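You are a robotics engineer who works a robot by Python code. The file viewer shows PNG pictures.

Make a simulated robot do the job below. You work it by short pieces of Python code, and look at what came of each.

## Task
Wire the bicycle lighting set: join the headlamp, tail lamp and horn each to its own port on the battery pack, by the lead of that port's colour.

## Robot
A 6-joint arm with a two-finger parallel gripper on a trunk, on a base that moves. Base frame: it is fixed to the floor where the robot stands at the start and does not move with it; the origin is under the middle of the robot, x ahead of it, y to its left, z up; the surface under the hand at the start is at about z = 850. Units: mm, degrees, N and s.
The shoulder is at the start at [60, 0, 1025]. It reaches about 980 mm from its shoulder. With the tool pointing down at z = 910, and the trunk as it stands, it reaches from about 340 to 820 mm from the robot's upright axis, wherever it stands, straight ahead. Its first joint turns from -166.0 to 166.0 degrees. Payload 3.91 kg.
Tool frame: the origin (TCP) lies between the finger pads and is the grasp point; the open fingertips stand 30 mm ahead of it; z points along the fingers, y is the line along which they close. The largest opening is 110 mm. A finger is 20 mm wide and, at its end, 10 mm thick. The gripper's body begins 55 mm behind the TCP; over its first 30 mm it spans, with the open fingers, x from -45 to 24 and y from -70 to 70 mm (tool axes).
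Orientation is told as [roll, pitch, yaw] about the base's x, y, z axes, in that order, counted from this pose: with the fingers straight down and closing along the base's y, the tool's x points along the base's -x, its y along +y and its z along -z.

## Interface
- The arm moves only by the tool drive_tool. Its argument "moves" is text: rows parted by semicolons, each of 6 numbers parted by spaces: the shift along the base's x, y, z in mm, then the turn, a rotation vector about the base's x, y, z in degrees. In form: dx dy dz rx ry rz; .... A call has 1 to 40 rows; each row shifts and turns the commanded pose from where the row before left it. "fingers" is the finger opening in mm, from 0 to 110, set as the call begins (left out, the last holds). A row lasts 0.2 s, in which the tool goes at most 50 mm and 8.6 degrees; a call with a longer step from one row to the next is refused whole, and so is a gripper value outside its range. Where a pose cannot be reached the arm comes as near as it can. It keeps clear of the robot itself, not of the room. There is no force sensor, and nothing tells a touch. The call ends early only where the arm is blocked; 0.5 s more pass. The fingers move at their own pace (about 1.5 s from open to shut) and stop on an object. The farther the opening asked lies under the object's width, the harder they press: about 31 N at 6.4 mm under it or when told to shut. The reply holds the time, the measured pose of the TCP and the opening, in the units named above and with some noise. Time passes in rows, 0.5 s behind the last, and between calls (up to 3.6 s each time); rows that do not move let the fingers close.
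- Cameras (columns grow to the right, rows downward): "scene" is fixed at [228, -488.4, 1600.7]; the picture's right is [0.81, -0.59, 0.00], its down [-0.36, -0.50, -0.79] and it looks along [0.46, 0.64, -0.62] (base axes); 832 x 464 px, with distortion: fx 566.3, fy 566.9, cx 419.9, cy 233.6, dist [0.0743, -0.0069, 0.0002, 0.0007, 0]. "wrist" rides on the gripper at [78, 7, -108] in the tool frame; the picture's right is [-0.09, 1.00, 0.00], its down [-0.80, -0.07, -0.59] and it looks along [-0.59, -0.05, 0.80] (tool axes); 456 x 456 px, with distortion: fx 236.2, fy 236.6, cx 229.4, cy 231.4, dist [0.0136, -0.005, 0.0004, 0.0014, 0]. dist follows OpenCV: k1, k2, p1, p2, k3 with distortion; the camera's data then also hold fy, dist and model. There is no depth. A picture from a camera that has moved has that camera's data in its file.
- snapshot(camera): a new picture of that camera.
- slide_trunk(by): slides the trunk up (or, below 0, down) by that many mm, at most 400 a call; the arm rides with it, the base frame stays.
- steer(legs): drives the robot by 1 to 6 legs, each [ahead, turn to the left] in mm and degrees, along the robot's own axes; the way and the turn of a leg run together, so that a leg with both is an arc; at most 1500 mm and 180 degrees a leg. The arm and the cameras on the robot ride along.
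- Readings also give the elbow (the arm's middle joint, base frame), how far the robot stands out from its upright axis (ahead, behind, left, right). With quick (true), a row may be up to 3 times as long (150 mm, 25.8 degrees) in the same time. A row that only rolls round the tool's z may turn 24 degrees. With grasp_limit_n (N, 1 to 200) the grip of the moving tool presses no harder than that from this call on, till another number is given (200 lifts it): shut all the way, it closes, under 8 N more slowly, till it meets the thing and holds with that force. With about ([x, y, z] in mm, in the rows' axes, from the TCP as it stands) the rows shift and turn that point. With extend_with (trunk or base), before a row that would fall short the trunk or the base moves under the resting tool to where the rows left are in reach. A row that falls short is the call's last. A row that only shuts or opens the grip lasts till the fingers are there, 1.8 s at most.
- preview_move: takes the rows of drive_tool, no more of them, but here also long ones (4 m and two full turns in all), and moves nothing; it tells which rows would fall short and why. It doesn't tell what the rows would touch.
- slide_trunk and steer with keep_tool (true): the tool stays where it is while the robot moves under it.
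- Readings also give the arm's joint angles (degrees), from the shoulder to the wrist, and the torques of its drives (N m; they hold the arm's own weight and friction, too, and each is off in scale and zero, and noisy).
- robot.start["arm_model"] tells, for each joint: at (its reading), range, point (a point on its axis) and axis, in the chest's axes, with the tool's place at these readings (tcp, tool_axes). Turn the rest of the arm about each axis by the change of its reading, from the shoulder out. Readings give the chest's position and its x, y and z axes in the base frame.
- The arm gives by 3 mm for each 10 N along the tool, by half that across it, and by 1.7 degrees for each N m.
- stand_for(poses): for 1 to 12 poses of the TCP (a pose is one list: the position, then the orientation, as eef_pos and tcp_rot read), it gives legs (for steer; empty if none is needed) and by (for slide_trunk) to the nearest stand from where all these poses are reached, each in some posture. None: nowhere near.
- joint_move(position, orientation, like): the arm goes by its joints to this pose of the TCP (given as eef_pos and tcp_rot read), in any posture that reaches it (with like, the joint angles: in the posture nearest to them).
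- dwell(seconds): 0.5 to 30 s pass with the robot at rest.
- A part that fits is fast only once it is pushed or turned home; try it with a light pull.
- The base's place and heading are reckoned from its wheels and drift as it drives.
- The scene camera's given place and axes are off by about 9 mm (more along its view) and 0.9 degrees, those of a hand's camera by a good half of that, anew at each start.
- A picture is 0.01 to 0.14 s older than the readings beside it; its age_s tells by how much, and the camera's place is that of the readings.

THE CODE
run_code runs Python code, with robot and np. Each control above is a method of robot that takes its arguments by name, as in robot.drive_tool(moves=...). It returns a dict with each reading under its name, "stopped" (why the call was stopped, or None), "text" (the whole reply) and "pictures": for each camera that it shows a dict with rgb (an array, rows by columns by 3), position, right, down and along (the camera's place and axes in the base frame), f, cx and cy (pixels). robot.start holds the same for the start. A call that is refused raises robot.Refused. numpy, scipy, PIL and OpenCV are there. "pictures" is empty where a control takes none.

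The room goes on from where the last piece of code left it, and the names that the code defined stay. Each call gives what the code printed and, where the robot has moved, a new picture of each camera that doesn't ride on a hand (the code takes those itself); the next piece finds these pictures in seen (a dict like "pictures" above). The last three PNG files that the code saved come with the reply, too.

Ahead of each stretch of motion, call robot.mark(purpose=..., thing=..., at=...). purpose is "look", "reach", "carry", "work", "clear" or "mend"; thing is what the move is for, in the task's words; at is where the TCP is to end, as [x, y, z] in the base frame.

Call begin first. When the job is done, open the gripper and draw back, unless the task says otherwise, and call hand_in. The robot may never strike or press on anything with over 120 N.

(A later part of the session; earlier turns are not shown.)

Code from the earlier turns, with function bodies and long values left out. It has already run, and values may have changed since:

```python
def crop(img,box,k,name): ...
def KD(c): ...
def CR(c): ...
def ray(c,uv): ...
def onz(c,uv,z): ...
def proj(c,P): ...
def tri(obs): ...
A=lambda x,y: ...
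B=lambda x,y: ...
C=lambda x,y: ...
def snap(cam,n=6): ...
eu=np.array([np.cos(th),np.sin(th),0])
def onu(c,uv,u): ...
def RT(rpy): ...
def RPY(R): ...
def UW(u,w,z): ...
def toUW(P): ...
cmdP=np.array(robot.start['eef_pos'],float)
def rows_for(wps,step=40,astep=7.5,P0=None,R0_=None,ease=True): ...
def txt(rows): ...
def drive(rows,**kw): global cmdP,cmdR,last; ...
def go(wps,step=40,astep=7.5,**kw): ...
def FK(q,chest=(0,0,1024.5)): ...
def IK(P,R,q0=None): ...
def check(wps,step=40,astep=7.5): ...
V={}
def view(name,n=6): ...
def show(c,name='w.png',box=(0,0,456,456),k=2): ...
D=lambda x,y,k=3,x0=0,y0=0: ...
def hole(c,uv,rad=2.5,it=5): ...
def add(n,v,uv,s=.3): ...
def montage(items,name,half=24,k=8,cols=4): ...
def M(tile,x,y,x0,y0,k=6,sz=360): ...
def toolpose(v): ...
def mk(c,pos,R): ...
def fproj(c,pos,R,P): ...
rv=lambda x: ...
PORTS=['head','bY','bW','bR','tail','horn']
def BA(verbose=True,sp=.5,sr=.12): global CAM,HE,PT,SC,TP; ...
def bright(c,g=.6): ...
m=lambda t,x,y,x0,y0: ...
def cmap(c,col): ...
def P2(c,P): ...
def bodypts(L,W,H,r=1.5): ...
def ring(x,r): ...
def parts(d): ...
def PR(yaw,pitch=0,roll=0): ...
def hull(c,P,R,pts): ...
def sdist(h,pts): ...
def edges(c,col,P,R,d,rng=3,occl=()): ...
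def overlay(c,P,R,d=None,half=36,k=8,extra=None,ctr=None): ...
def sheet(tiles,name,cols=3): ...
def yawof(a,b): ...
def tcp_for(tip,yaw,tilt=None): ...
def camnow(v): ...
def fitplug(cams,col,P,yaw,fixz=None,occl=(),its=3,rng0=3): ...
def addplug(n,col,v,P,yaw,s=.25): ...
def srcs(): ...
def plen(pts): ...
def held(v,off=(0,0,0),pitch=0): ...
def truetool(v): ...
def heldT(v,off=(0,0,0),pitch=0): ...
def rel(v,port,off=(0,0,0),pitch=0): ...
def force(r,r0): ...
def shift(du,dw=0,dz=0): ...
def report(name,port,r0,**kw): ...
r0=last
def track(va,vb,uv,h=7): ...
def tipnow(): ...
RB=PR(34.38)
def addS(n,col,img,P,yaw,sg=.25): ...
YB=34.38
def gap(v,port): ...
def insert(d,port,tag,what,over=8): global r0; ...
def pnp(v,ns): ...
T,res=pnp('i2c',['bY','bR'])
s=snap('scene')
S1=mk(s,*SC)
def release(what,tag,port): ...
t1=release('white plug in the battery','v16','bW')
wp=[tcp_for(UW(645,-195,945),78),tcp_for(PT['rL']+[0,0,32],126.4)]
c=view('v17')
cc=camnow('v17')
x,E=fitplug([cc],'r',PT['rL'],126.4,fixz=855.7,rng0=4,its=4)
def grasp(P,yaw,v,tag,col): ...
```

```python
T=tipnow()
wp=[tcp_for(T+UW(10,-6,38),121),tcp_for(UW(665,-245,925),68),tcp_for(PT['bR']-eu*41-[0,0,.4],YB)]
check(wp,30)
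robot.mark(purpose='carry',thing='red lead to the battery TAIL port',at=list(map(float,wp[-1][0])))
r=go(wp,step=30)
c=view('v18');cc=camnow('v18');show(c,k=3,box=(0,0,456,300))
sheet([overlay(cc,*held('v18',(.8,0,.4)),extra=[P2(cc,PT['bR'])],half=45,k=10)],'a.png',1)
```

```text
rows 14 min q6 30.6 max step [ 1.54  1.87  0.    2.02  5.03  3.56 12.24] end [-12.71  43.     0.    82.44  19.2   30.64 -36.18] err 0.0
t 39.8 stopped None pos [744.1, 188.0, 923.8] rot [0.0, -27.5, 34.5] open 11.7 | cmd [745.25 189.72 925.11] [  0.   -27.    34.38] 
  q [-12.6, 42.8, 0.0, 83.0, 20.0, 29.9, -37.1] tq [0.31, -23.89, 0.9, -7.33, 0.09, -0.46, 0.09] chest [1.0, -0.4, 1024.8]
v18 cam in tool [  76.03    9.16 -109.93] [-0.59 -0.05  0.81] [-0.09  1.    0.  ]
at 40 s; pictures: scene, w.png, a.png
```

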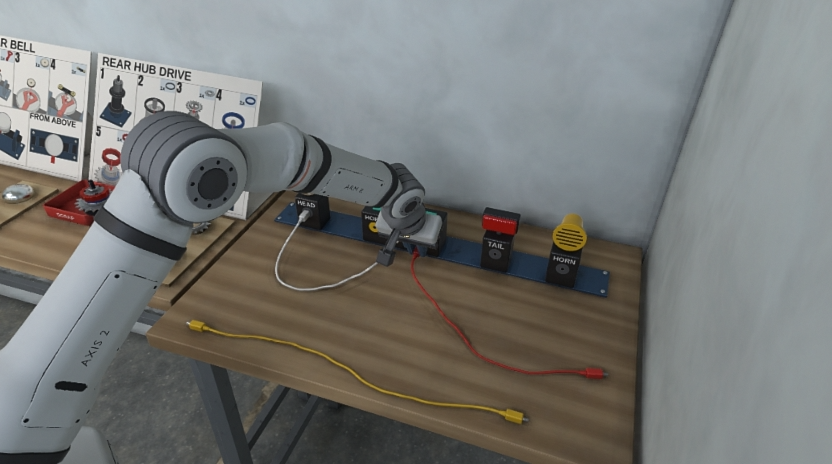

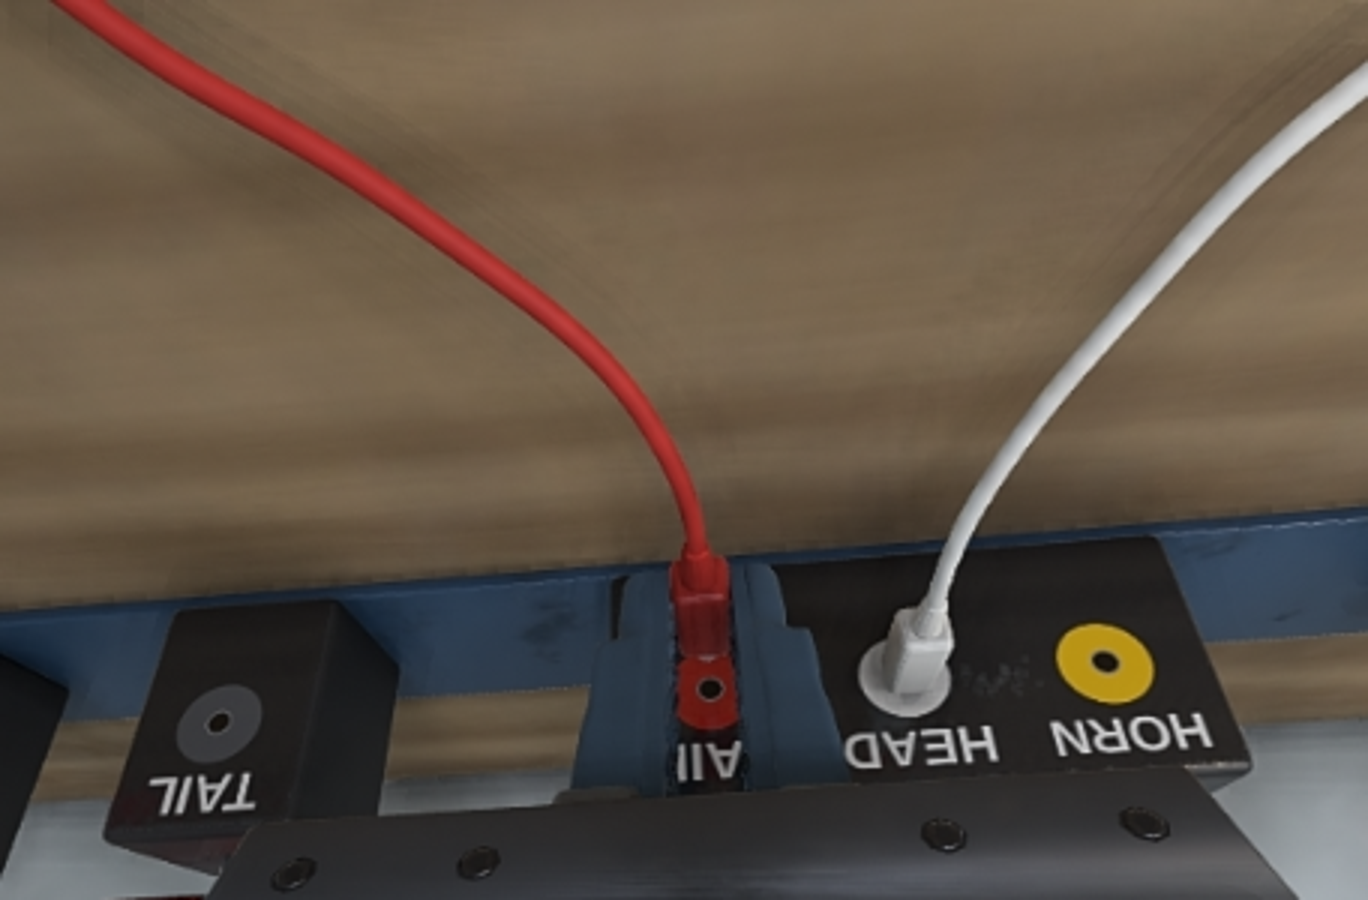

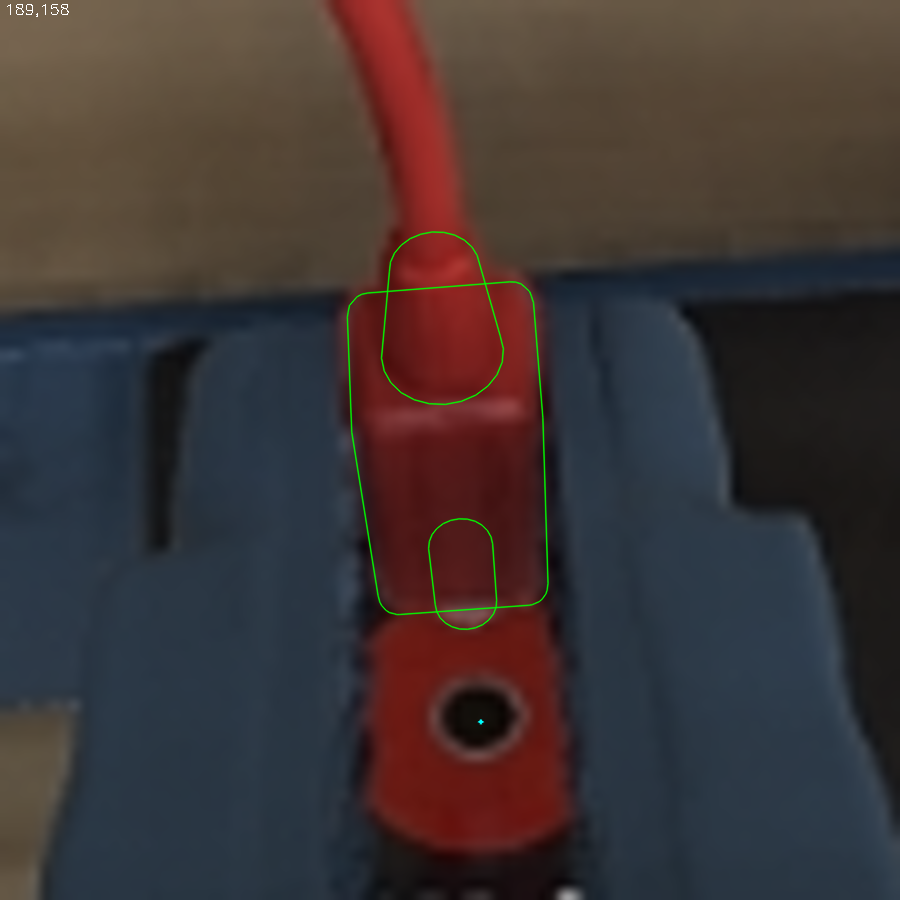

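```python
for n,uv,rr in[('bY',D(1105,662),5.2),('bR',D(710,689),4.6),('tail',D(218,722),4.4)]: add(n,'v18',hole(V['v18'],uv,rr),.2)
BA(False);print({n:toUW(PT[n]) for n in PORTS})
d=rel('v18','bR',(.7,0,.3))
insert(d,'bR','i3','push red plug into the battery TAIL port')
def prof(v,ch=None): 
    I=V[v]['img'][215:236,234:238];print(v,(I.mean((1,2)) if ch is None else I[...,ch].mean(1)).round().astype(int))
for v in('i3a','i3b'):
    if v in V:
        T,res=pnp(v,['bY','tail']);print(v,toUW(PT['bR']-T),res);prof(v,0)
```

```text
cost 23.6 n 106 HE [ 4.16 -4.42 -6.92 -0.49 -0.14 -0.43] +- [0.34 0.35 0.39 0.08 0.1  0.09] 
scene [ 9.67 -5.98  4.66  0.02 -0.88 -0.49]
{'head': array([776.6 ,   0.29, 898.63]), 'bY': array([ 776.65, -154.65,  898.68]), 'bW': array([ 776.71, -209.57,  898.67]), 'bR': array([ 776.82, -264.58,  898.66]), 'tail': array([ 776.98, -409.53,  898.59]), 'horn': array([ 777.1 , -539.53,  898.59])}
port from plug centre (u,w,z) [41.3   0.21  0.1 ] plug rpy [-0.06 -0.39 34.49] true-cmd [-1.09 -0.28 -0.22]
t 41.2 stopped None pos [765.8, 203.6, 926.5] rot [-0.1, -26.6, 34.7] open 11.7 | cmd [767.87 205.46 925.21] [  0.   -27.    34.38] 
  q [-13.5, 46.2, 0.0, 76.1, 16.7, 33.7, -33.0] tq [-1.77, -25.24, 0.81, -10.78, 0.82, -1.67, 0.09] chest [-0.6, -0.4, 1024.5]
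i3a cam in tool [  79.21    8.63 -108.01] [-0.59 -0.06  0.8 ] [-0.09  1.    0.  ]
reading-cmd [-2.76 -0.36  1.29] force [7.47 0.86 1.48] cam-cmd [-3.83  1.01  0.82] rot [-0.25  0.28  0.13]
i3a port-tip by cam [17.22  0.87  0.85] by reading [16.47  0.07 -1.03]
t 42.2 stopped None pos [768.6, 205.3, 926.1] rot [0.1, -26.1, 34.5] open 11.7 | cmd [775.71 210.82 925.21] [  0.   -27.    34.38] 
  q [-13.7, 47.4, 0.0, 73.8, 15.8, 35.4, -31.8] tq [-2.77, -26.79, 0.92, -14.32, 1.14, -3.79, 0.09] chest [-2.2, 0.7, 1024.9]
i3b cam in tool [  77.08    8.   -108.46] [-0.59 -0.05  0.8 ] [-0.09  1.    0.  ]
reading-cmd [-8.98 -0.54  0.89] force [17.37 -1.2   1.46] cam-cmd [-8.44  0.47  1.56] rot [-0.47  0.86  0.17]
i3b port-tip by cam [12.61  1.33  0.25] by reading [13.49  0.18 -0.49]
i3a [17.72  0.24  0.09] [-0.   -0.05 -0.    0.03]
i3a [64 63 61 59 59 43 48 50 51 53 56 58 61 61 56 34 19 15 12 21 64]
i3b [12.77  0.21  0.05] [-0.01  0.03  0.01 -0.04]
i3b [62 61 59 55 47 45 45 45 46 47 45 40 25 14 12 10 19 46 55 57 57]
at 42 s; pictures: scene, a.png
```

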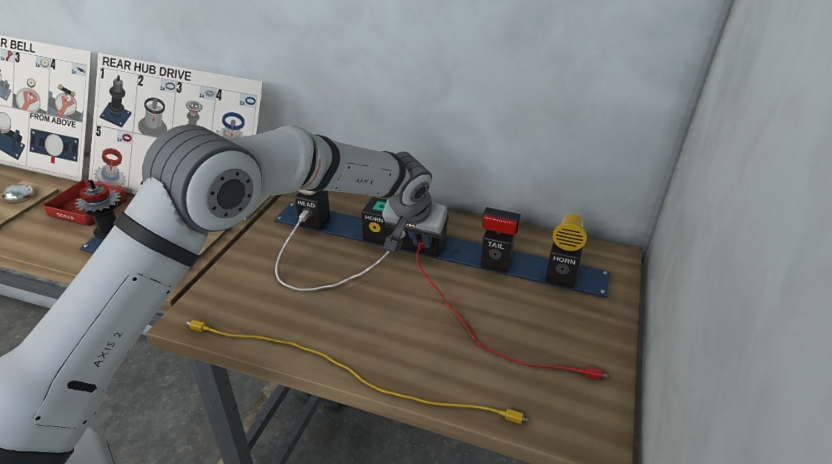

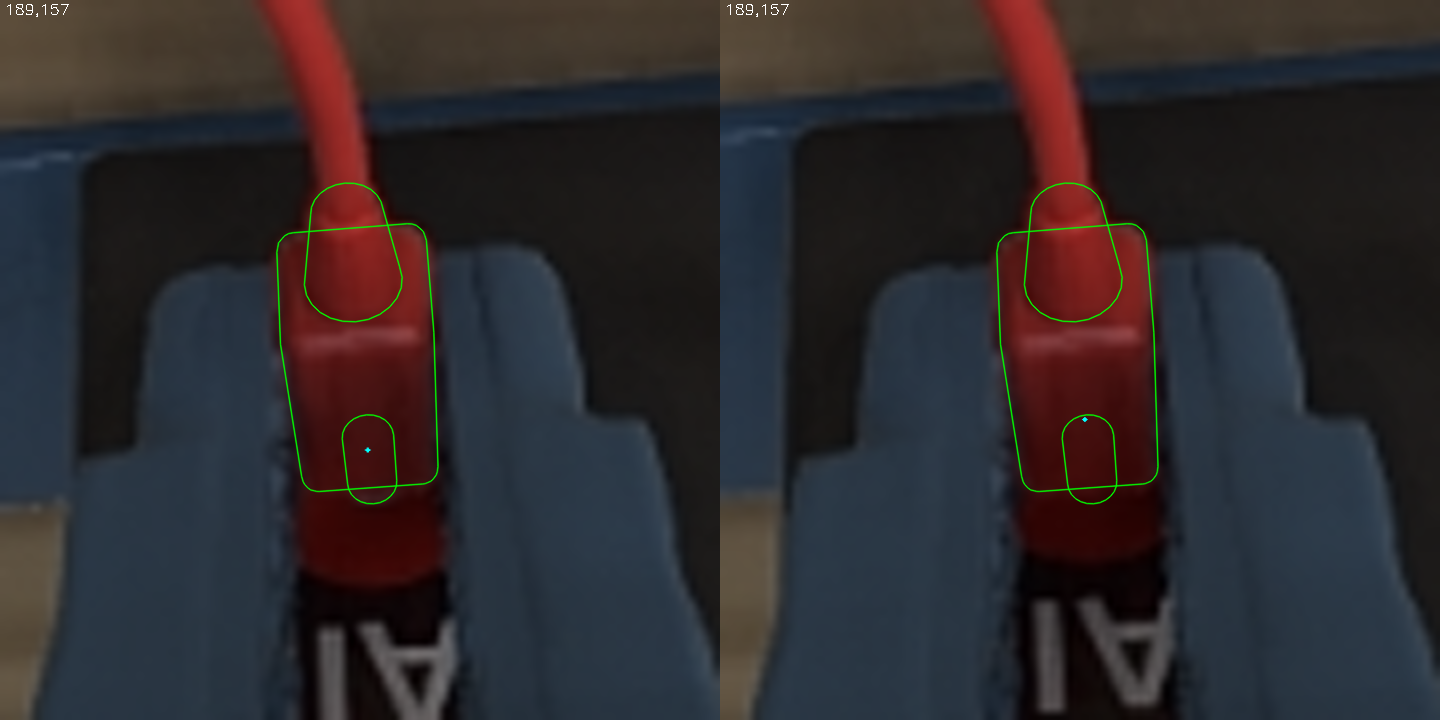

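```python
r=drive(np.array([shift(-4),shift(-4.3),shift(-2.5)]))
t=report('i3c','bR',r0)
T,res=pnp('i3c',['bY','tail']);print(toUW(PT['bR']-T));prof('i3c',0)
s=snap('scene');S1=mk(s,*SC)
p=onz(S1,(592,373),856);q=onz(S1,(605,376),856);RR,E=fitplug([S1],'r',p,yawof(p,q),fixz=855.7,its=4);print(toUW(RR[:3]))
sheet([t,overlay(S1,RR[:3],PR(RR[3]),half=45,extra=E[0])],'a.png',2)
print([toUW(onz(S1,uv,850)) for uv in[(642,248),(638,370),(634,462)]])
```

```text
t 43.0 stopped None pos [768.7, 206.2, 925.0] rot [-0.2, -27.6, 34.5] open 11.7 | cmd [766.8  204.72 925.21] [  0.   -27.    34.38] 
  q [-13.6, 46.3, 0.0, 76.1, 17.5, 32.8, -33.6] tq [2.27, -24.53, 0.79, -5.58, -0.23, 0.7, 0.08] chest [0.1, 1.1, 1024.2]
i3c cam in tool [  77.47    7.55 -109.58] [-0.59 -0.05  0.81] [-0.09  1.   -0.  ]
reading-cmd [ 2.41  0.14 -0.21] force [-7.74 -0.03  2.17] cam-cmd [1.96 0.84 1.06] rot [ 0.15 -0.41  0.06]
[12.8   0.12  0.43]
i3c [61 61 58 54 47 45 45 45 46 47 46 44 28 15 12 11 10 39 54 57 59]
plug [ 832.7  -183.03  855.7   -49.47] rms 0.18 n 39
[ 583.67 -621.47  855.7 ]
[array([ 960.32, -687.95,  850.  ]), array([ 620.92, -691.45,  850.  ]), array([ 448.45, -690.71,  850.  ])]
at 43 s; pictures: scene, a.png
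```

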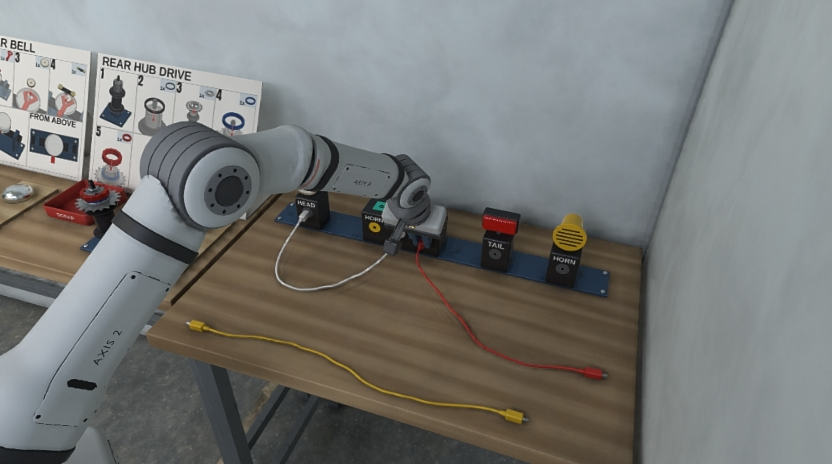

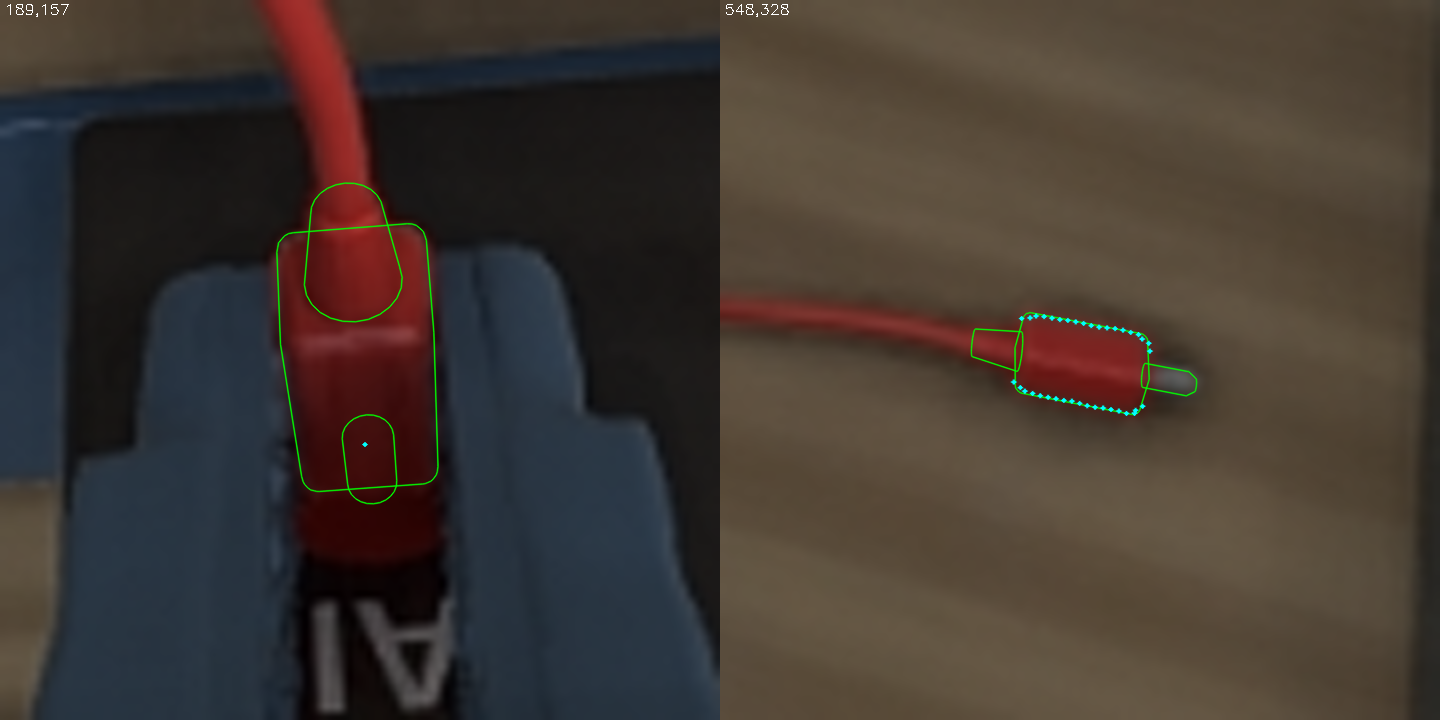

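```python
t1=release('red plug in the battery','v19','bR')
wp=[tcp_for(UW(650,-440,950),-8),tcp_for(RR[:3]+[0,0,32],RR[3])]
check(wp,40)
robot.mark(purpose='reach',thing='red lead, second plug',at=list(map(float,tcp_for(RR[:3],RR[3])[0])))
r=go(wp,step=40)
c=view('v20');cc=camnow('v20')
x,E=fitplug([cc],'r',RR[:3],RR[3],fixz=855.7,rng0=5,its=5)
x2,_=fitplug([cc,S1],'r',x[:3],x[3])
sheet([t1,overlay(cc,x[:3],PR(x[3]),half=45,extra=E[0])],'a.png',2);show(c,k=3,box=(0,0,456,300))
```

```text
t 43.8 stopped None pos [767.6, 203.9, 925.3] rot [0.1, -26.9, 34.4] open 28.0 | cmd [766.8  204.72 925.21] [  0.   -27.    34.38] 
  q [-13.5, 46.4, 0.0, 75.9, 17.3, 33.6, -33.4] tq [0.02, -24.39, 0.92, -7.94, 0.1, -0.3, 0.16] chest [0.9, 0.7, 1023.5]
t 44.6 stopped None pos [750.1, 191.4, 968.4] rot [0.2, -27.0, 34.4] open 28.0 | cmd [748.64 192.29 967.21] [  0.   -27.    34.38] 
  q [-12.8, 40.6, 0.0, 79.6, 16.9, 35.8, -33.3] tq [0.78, -23.63, 0.85, -7.47, 0.16, -0.33, 0.06] chest [0.9, 0.7, 1023.5]
v19 cam in tool [  79.01    9.44 -109.14] [-0.59 -0.05  0.8 ] [-0.09  1.    0.  ]
rows 12 min q6 31.9 max step [2.02 4.86 0.   6.81 4.79 3.81 9.07] end [  8.24  57.12  -0.    56.42 -23.73  48.02  54.36] err 0.0
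t 47.5 stopped None pos [824.9, -173.6, 915.3] rot [0.2, -26.8, -49.5] open 28.0 | cmd [ 823.85 -172.68  914.43] [  0.   -27.   -49.47] 
  q [8.4, 57.2, 0.0, 56.2, -23.3, 48.1, 54.0] tq [0.02, -27.99, 0.89, -7.88, -0.41, -0.34, 0.15] chest [1.0, 0.8, 1023.6]
v20 cam in tool [  79.5     5.23 -109.94] [-0.59 -0.05  0.8 ] [-0.09  1.    0.  ]
plug [ 834.35 -183.95  855.7   -49.91] rms 0.18 n 76
plug [ 834.61 -184.28  855.14  -49.91] rms 0.35 n 112
at 47 s; pictures: scene, a.png, w.png
```

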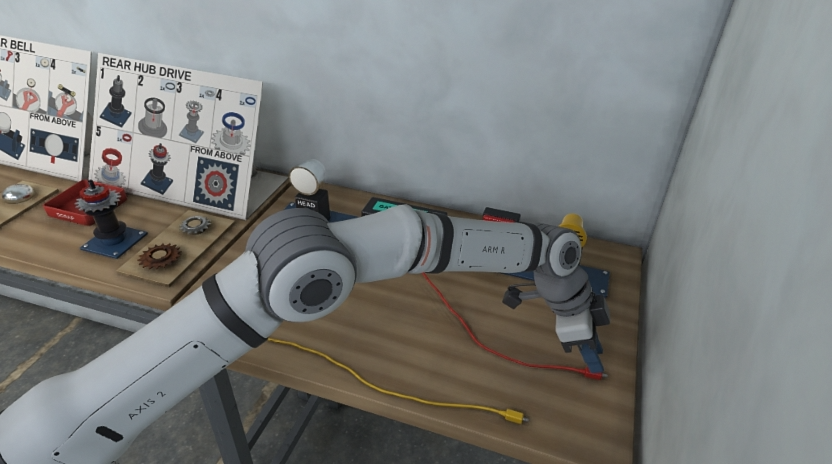

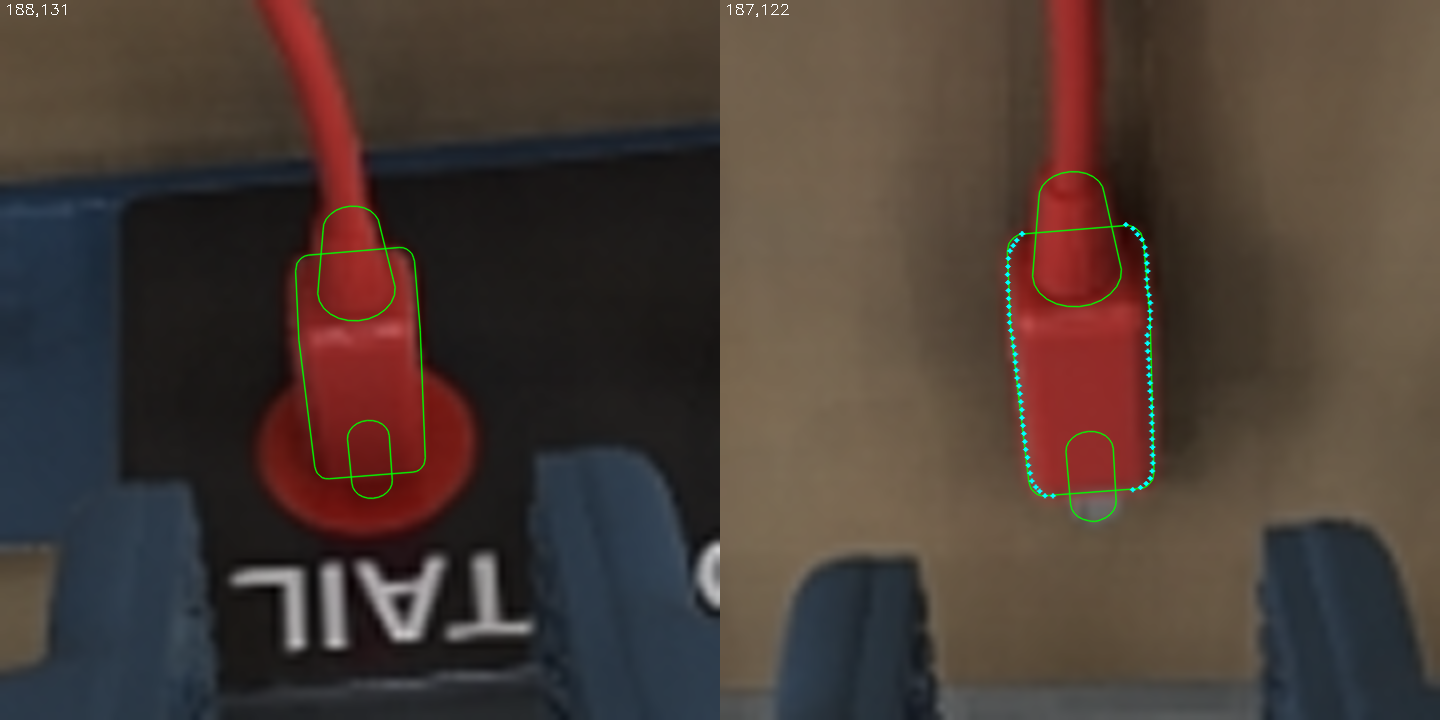

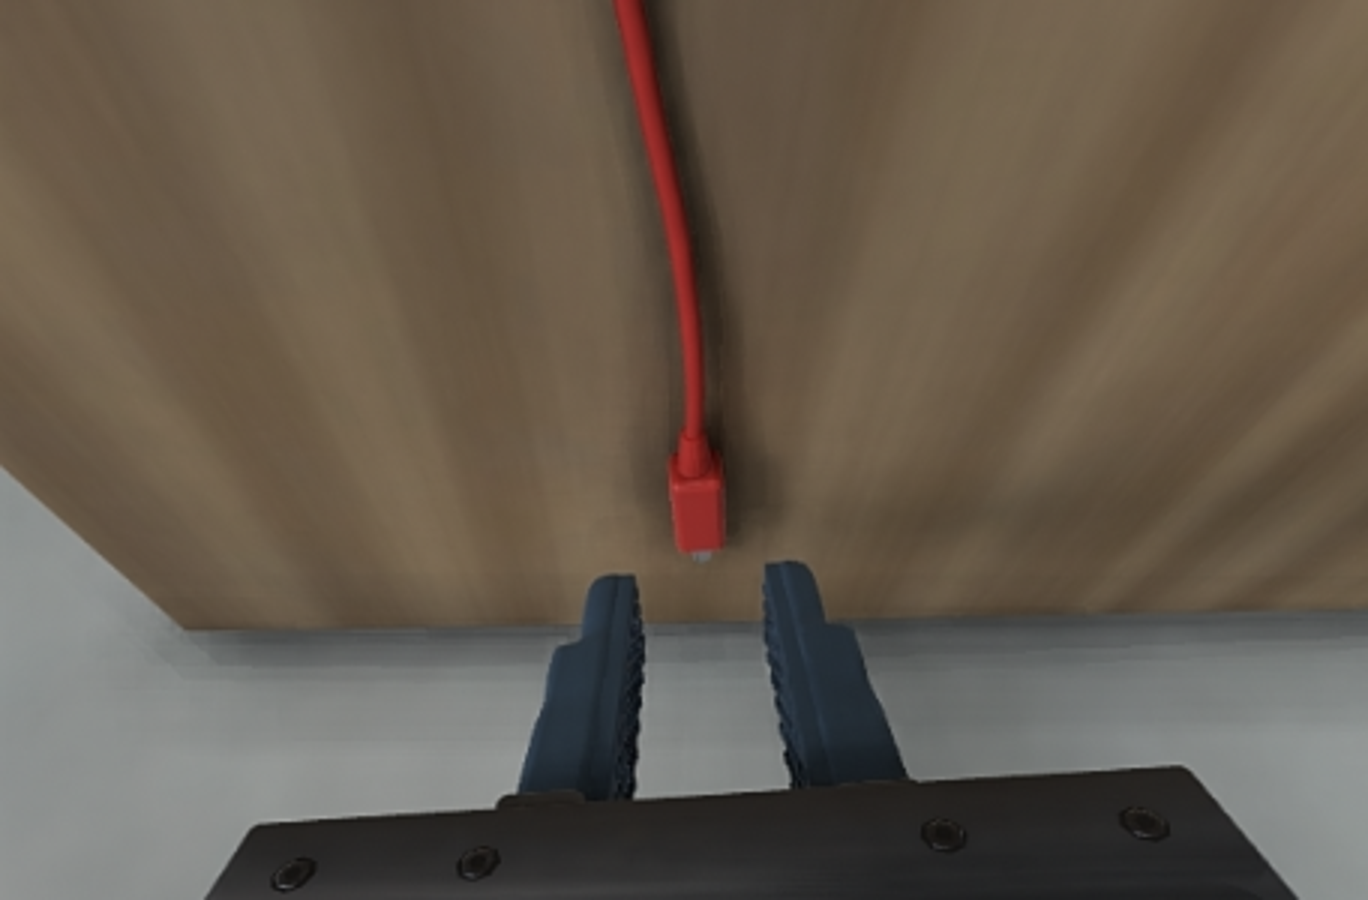

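```python
grasp(x[:3],-49.9,'v20','g4','r')
```

```text
t 48.7 stopped None pos [825.4, -173.4, 882.0] rot [0.3, -26.8, -49.8] open 28.0 | cmd [ 825.05 -173.07  882.21] [  0.  -27.  -49.9] 
  q [8.3, 59.5, 0.0, 56.7, -24.6, 45.7, 56.1] tq [0.42, -27.45, 0.91, -8.12, -0.22, -0.2, 0.07] chest [1.0, 0.7, 1023.6]
g4o cam in tool [  78.77    5.43 -109.34] [-0.59 -0.06  0.8 ] [-0.09  1.    0.  ]
plug [ 833.68 -182.3   855.7   -49.4 ] rms 0.2 n 78
plug in hand before closing [-1.12  0.54  0.38]
t 49.4 stopped None pos [825.7, -173.4, 881.5] rot [0.2, -26.8, -49.8] open 11.8 | cmd [ 825.05 -173.07  882.21] [  0.  -27.  -49.9] 
  q [8.3, 59.6, 0.0, 56.6, -24.6, 45.7, 56.0] tq [0.36, -27.97, 0.78, -8.03, -0.28, -0.25, 0.08] chest [1.1, 0.7, 1023.5]
g4c cam in tool [  78.79    5.3  -109.47] [-0.59 -0.06  0.8 ] [-0.09  1.    0.  ]
at 49 s; pictures: scene, a.png
```

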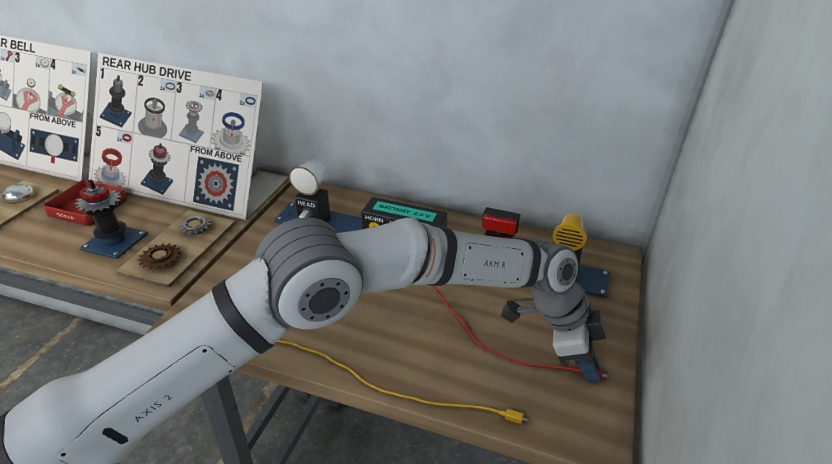

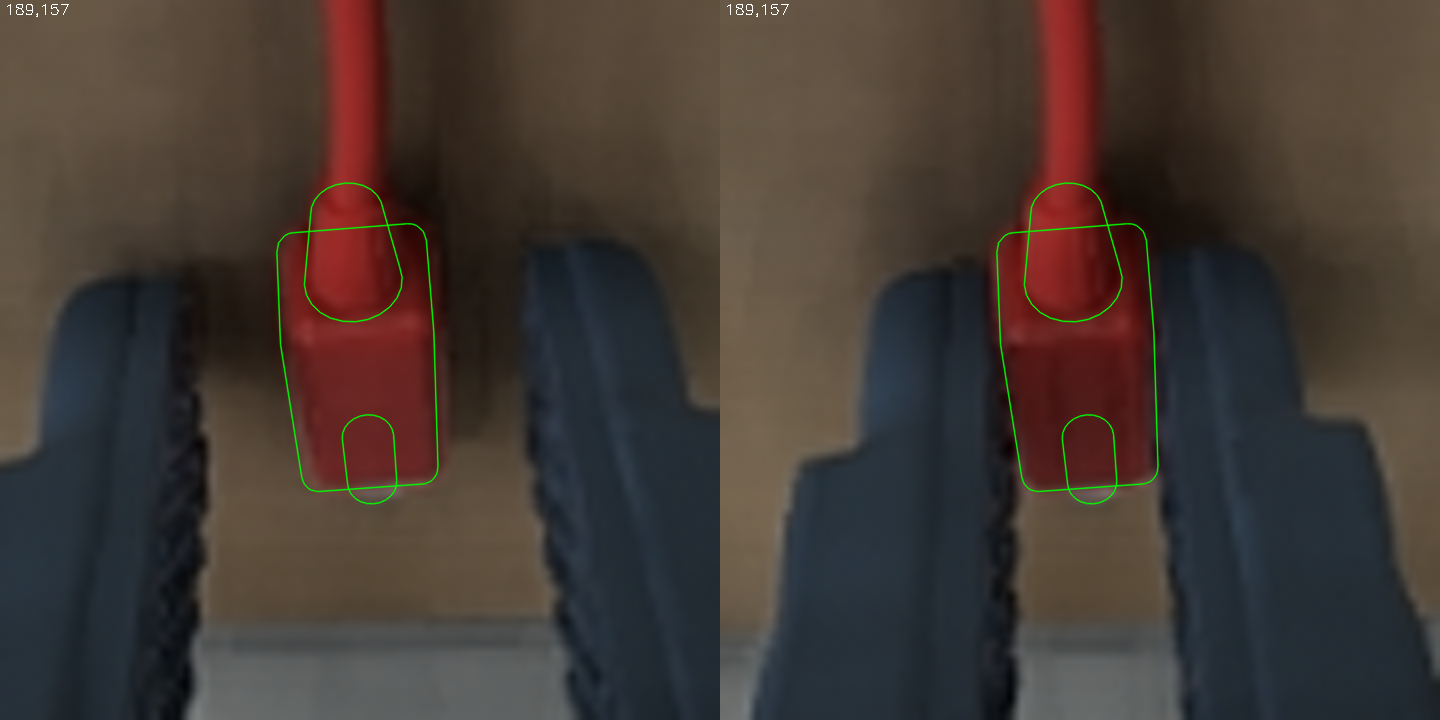

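```python
T=tipnow()
wp=[tcp_for(T+UW(8,10,38),-45),tcp_for(UW(672,-475,925),8),tcp_for(PT['tail']-eu*40,YB)]
check(wp,32)
robot.mark(purpose='carry',thing='red lead to the tail lamp',at=list(map(float,wp[-1][0])))
r=go(wp,step=32)
c=view('v21');cc=camnow('v21');show(c,k=3,box=(0,0,456,300))
sheet([overlay(cc,*held('v21',(-.5,0,0)),extra=[P2(cc,PT['tail'])],half=45,k=10)],'a.png',1)
```

```text
rows 13 min q6 34.9 max step [ 1.16  2.73  0.    3.63  5.72  2.64 11.15] end [ -1.52  53.02   0.    62.83  21.18  42.99 -45.75] err 0.0
t 52.6 stopped None pos [828.5, 69.8, 925.1] rot [0.1, -26.9, 34.7] open 11.8 | cmd [828.23  70.77 925.32] [  0.   -27.    34.38] 
  q [-1.4, 53.0, 0.0, 62.8, 21.3, 43.3, -46.2] tq [0.54, -26.64, 0.83, -8.2, 0.37, -0.31, 0.12] chest [1.1, 0.8, 1023.5]
v21 cam in tool [  78.02    9.87 -109.65] [-0.59 -0.05  0.8 ] [-0.09  1.    0.  ]
at 53 s; pictures: scene, w.png, a.png
```

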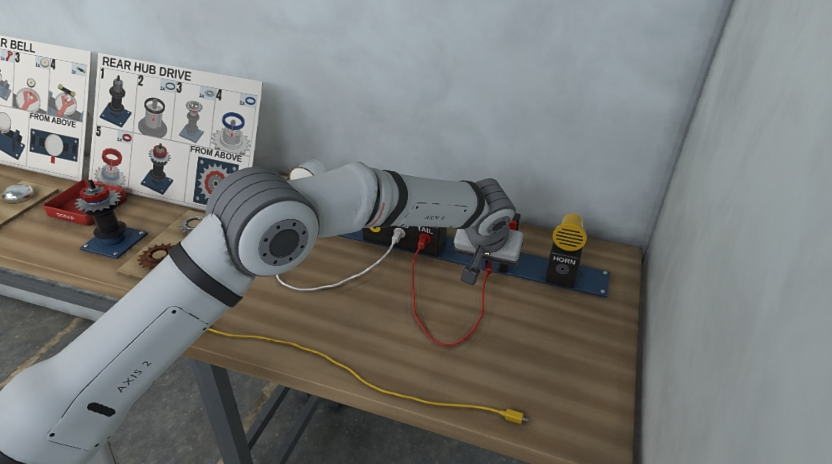

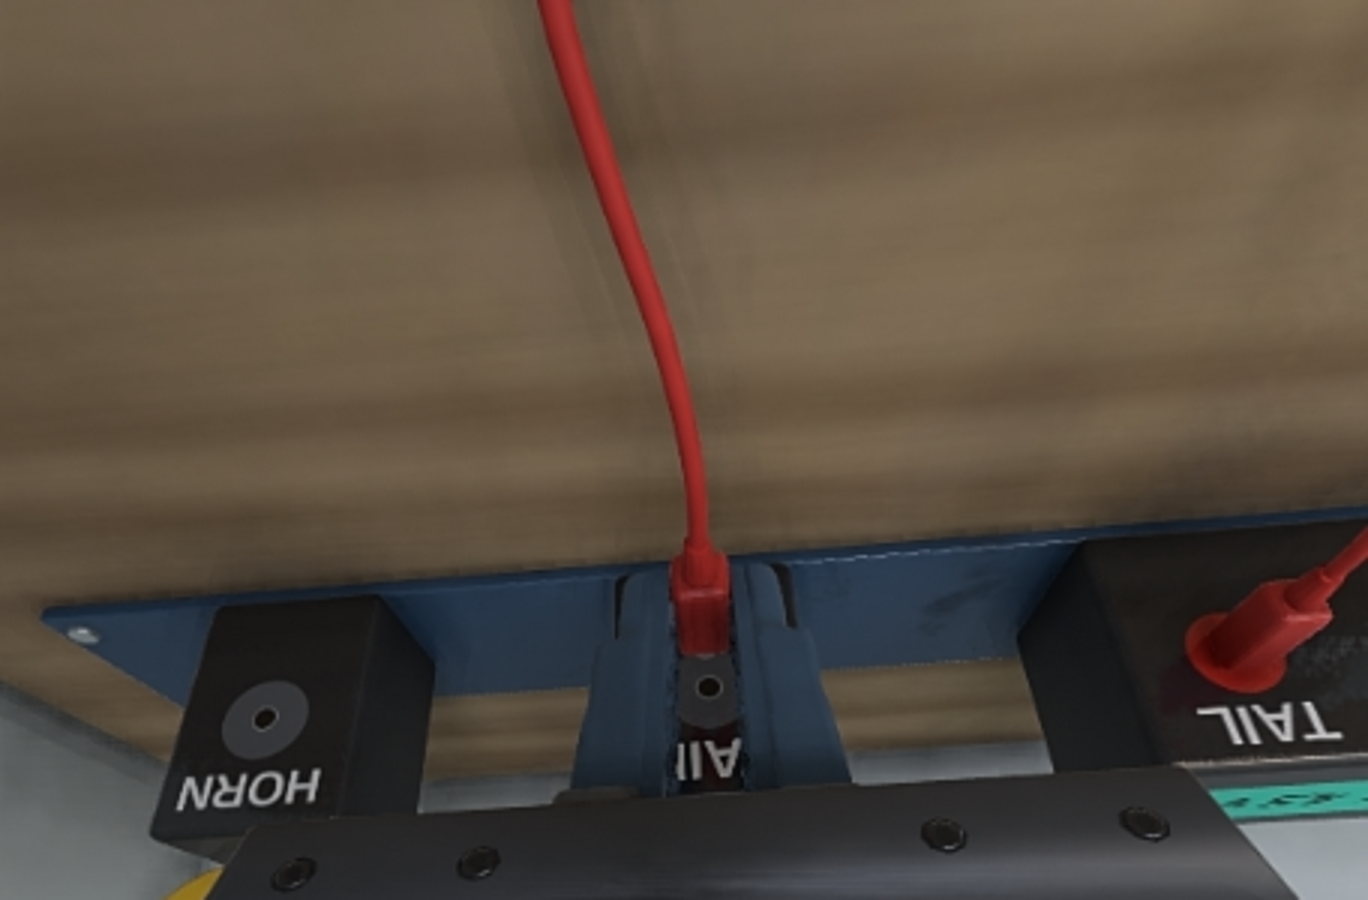

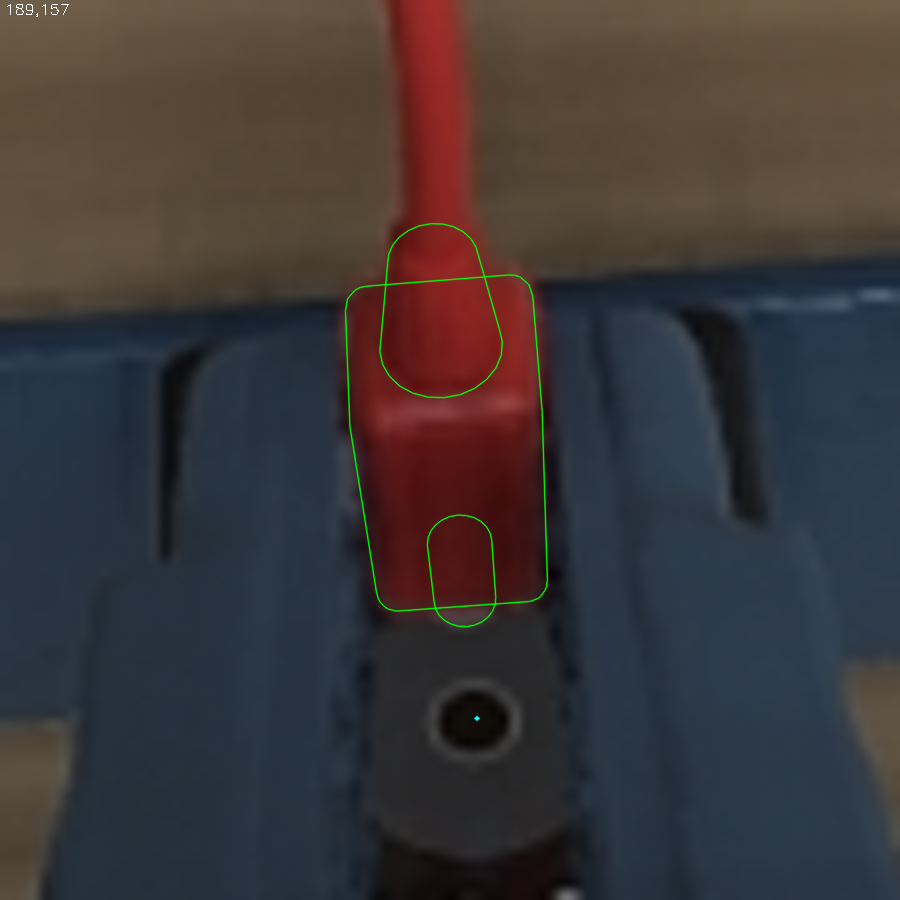

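```python
for n,uv,rr in[('tail',D(708,687),4.4),('horn',D(265,718),4.4)]: add(n,'v21',hole(V['v21'],uv,rr),.2)
BA(False);print({n:toUW(PT[n]) for n in PORTS})
d=rel('v21','tail',(-.4,0,0))
insert(d,'tail','i4','push red plug into the tail lamp port')
for v in('i4a','i4b'):
    if v in V:
        T,res=pnp(v,['horn']);print(v,toUW(PT['tail']-T),res);prof(v,2);prof(v,0)
```

```text
cost 24.3 n 110 HE [ 4.2  -4.46 -6.98 -0.49 -0.14 -0.46] +- [0.34 0.35 0.38 0.08 0.1  0.09] 
scene [ 9.7  -6.33  5.08  0.01 -0.9  -0.46]
{'head': array([776.54,   0.39, 898.63]), 'bY': array([ 776.73, -154.56,  898.67]), 'bW': array([ 776.87, -209.5 ,  898.64]), 'bR': array([ 777.05, -264.55,  898.63]), 'tail': array([ 777.4 , -409.73,  898.55]), 'horn': array([ 777.67, -539.57,  898.56])}
port from plug centre (u,w,z) [41.31  0.1   0.06] plug rpy [ 0.11  0.09 34.73] true-cmd [-0.45 -0.43 -0.08]
t 53.8 stopped None pos [848.9, 84.6, 926.7] rot [0.2, -26.3, 34.8] open 11.8 | cmd [850.91  86.42 925.38] [  0.   -27.    34.38] 
  q [-2.6, 57.4, 0.0, 54.1, 18.9, 47.5, -42.4] tq [-2.83, -28.69, 0.68, -10.2, 1.15, -1.95, 0.15] chest [-0.6, 0.1, 1025.5]
i4a cam in tool [  79.54    9.66 -109.22] [-0.59 -0.05  0.8 ] [-0.09  1.    0.  ]
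reading-cmd [-2.69 -0.37  1.32] force [ 9.06 -0.44 -0.01] cam-cmd [-4.63  2.13  1.75] rot [-0.17  0.72  0.39]
i4a port-tip by cam [17.48 -0.48 -0.29] by reading [15.87 -0.15 -1.26]
t 54.9 stopped None pos [852.4, 86.8, 925.3] rot [0.4, -25.8, 34.7] open 11.8 | cmd [858.75  91.79 925.38] [  0.   -27.    34.38] 
  q [-2.9, 58.8, 0.0, 51.1, 17.9, 49.4, -41.0] tq [-6.13, -30.33, 1.02, -14.0, 2.31, -4.05, 0.15] chest [-1.4, -0.4, 1024.6]
i4b cam in tool [  78.18    8.99 -110.48] [-0.59 -0.05  0.8 ] [-0.09  1.    0.  ]
reading-cmd [-8.05 -0.53 -0.08] force [20.69 -1.72  0.97] cam-cmd [-9.33  1.31  2.07] rot [-0.42  1.19  0.45]
i4b port-tip by cam [12.93  0.3  -0.49] by reading [11.99 -0.03  0.26]
i4a [16.58 -0.25  0.06] [-0.   -0.02]
i4a [12 13 18 28 17 15 16 16 18 19 18 20 21 22 16  5  6  6  4 28 55]
i4a [60 56 50 44 20 13 13 13 16 18 19 21 23 25 21 12 14 14 11 33 59]
i4b [11.9   0.08 -0.03] [-0.  0.]
i4b [10 11 13 13 11 13 13 13 14 14 13 10  3  4  4  3 22 43 45 50 48]
i4b [53 49 42 27 16 14 14 15 16 17 17 14  9 11 11 10 26 46 48 54 51]
at 55 s; pictures: scene, a.png
```

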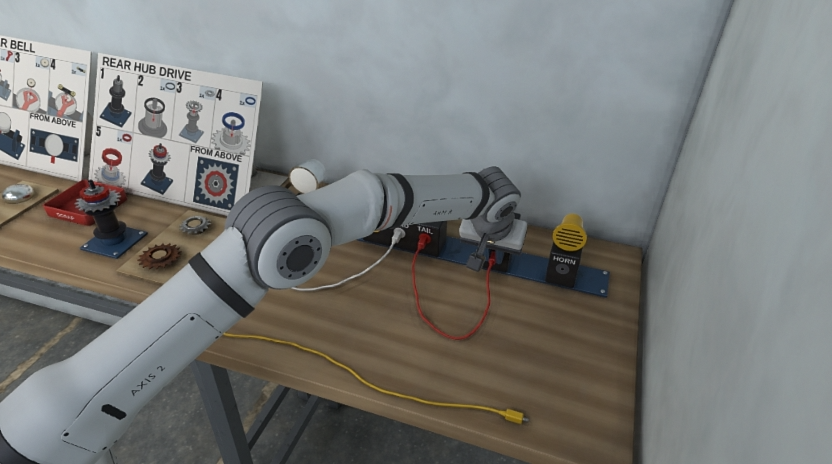

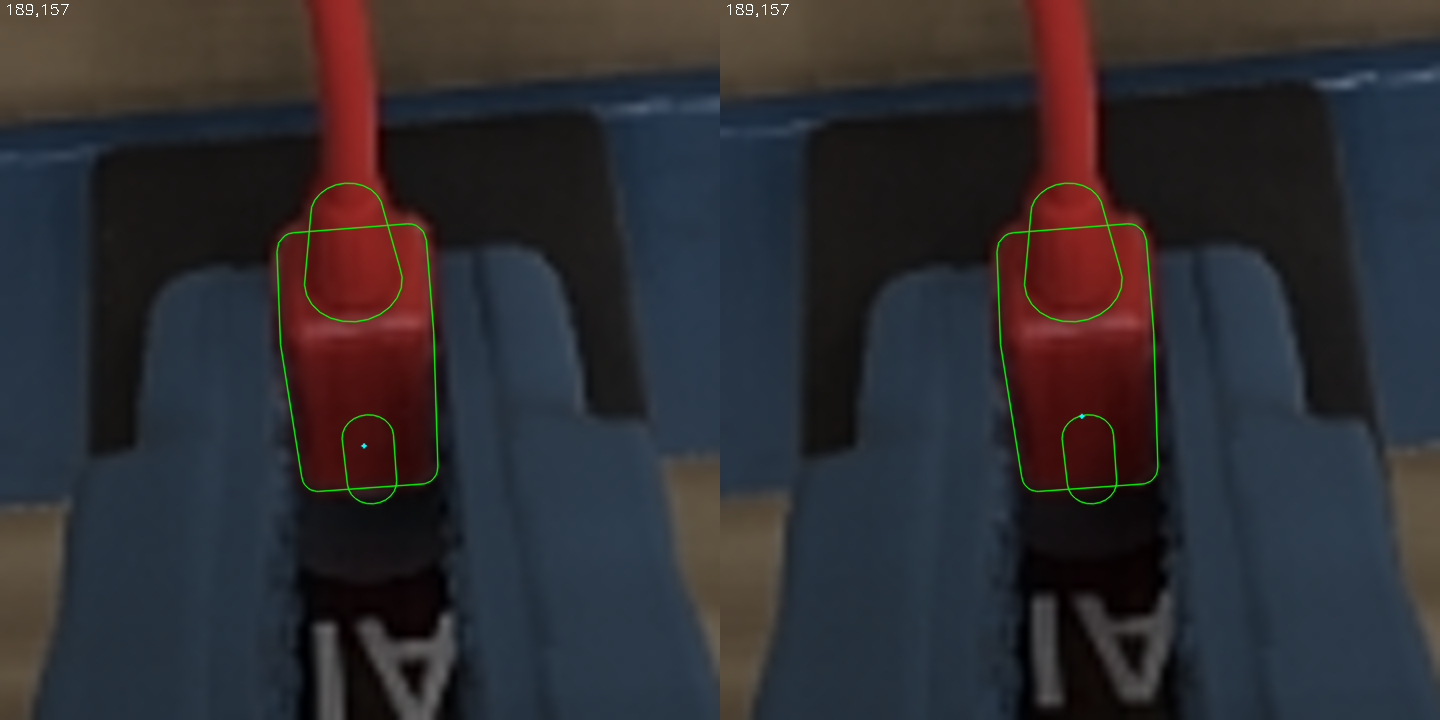

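```python
r=drive(np.array([shift(-4),shift(-4.3),shift(-2.3)]))
t=report('i4c','tail',r0)
T,res=pnp('i4c',['horn']);print(toUW(PT['tail']-T));prof('i4c',2)
def cmap(c,col):
    I=c['img'];R,G,Bl=I[...,0],I[...,1],I[...,2]
    return {'r':R-1.2*G,'w':Bl-.65*R,'y':(R+G)/2-1.2*Bl}[col]
s=snap('scene');S1=mk(s,*SC)
p=onz(S1,B(1062,499),856);q=onz(S1,B(1104,510),856);YR,E=fitplug([S1],'y',p,yawof(p,q),fixz=855.7,its=4);print(toUW(YR[:3]),yawof(p,q))
sheet([t,overlay(S1,YR[:3],PR(YR[3]),half=45,extra=E[0])],'a.png',2)
```

```text
t 55.6 stopped None pos [851.3, 86.6, 925.6] rot [0.1, -27.0, 34.6] open 11.8 | cmd [850.    85.8  925.38] [  0.   -27.    34.38] 
  q [-2.7, 57.4, 0.0, 54.0, 19.4, 46.9, -42.7] tq [2.8, -27.24, 0.84, -7.34, -0.2, -0.03, 0.13] chest [1.9, 0.3, 1024.8]
i4c cam in tool [  78.35    8.47 -110.05] [-0.59 -0.05  0.8 ] [-0.09  1.   -0.  ]
reading-cmd [ 1.52 -0.07  0.22] force [-3.87 -1.28  0.47] cam-cmd [0.19 1.7  1.7 ] rot [0.07 0.15 0.39]
[12.52 -0.45 -0.14]
i4c [10 10 12 11 11 12 13 13 14 14 14 11  5  4  4  4 19 40 47 52 58]
plug [ 670.62 -166.35  855.7   -54.16] rms 0.23 n 40
[ 459.36 -516.14  855.7 ] -52.904900242805645
at 56 s; pictures: scene, a.png
```

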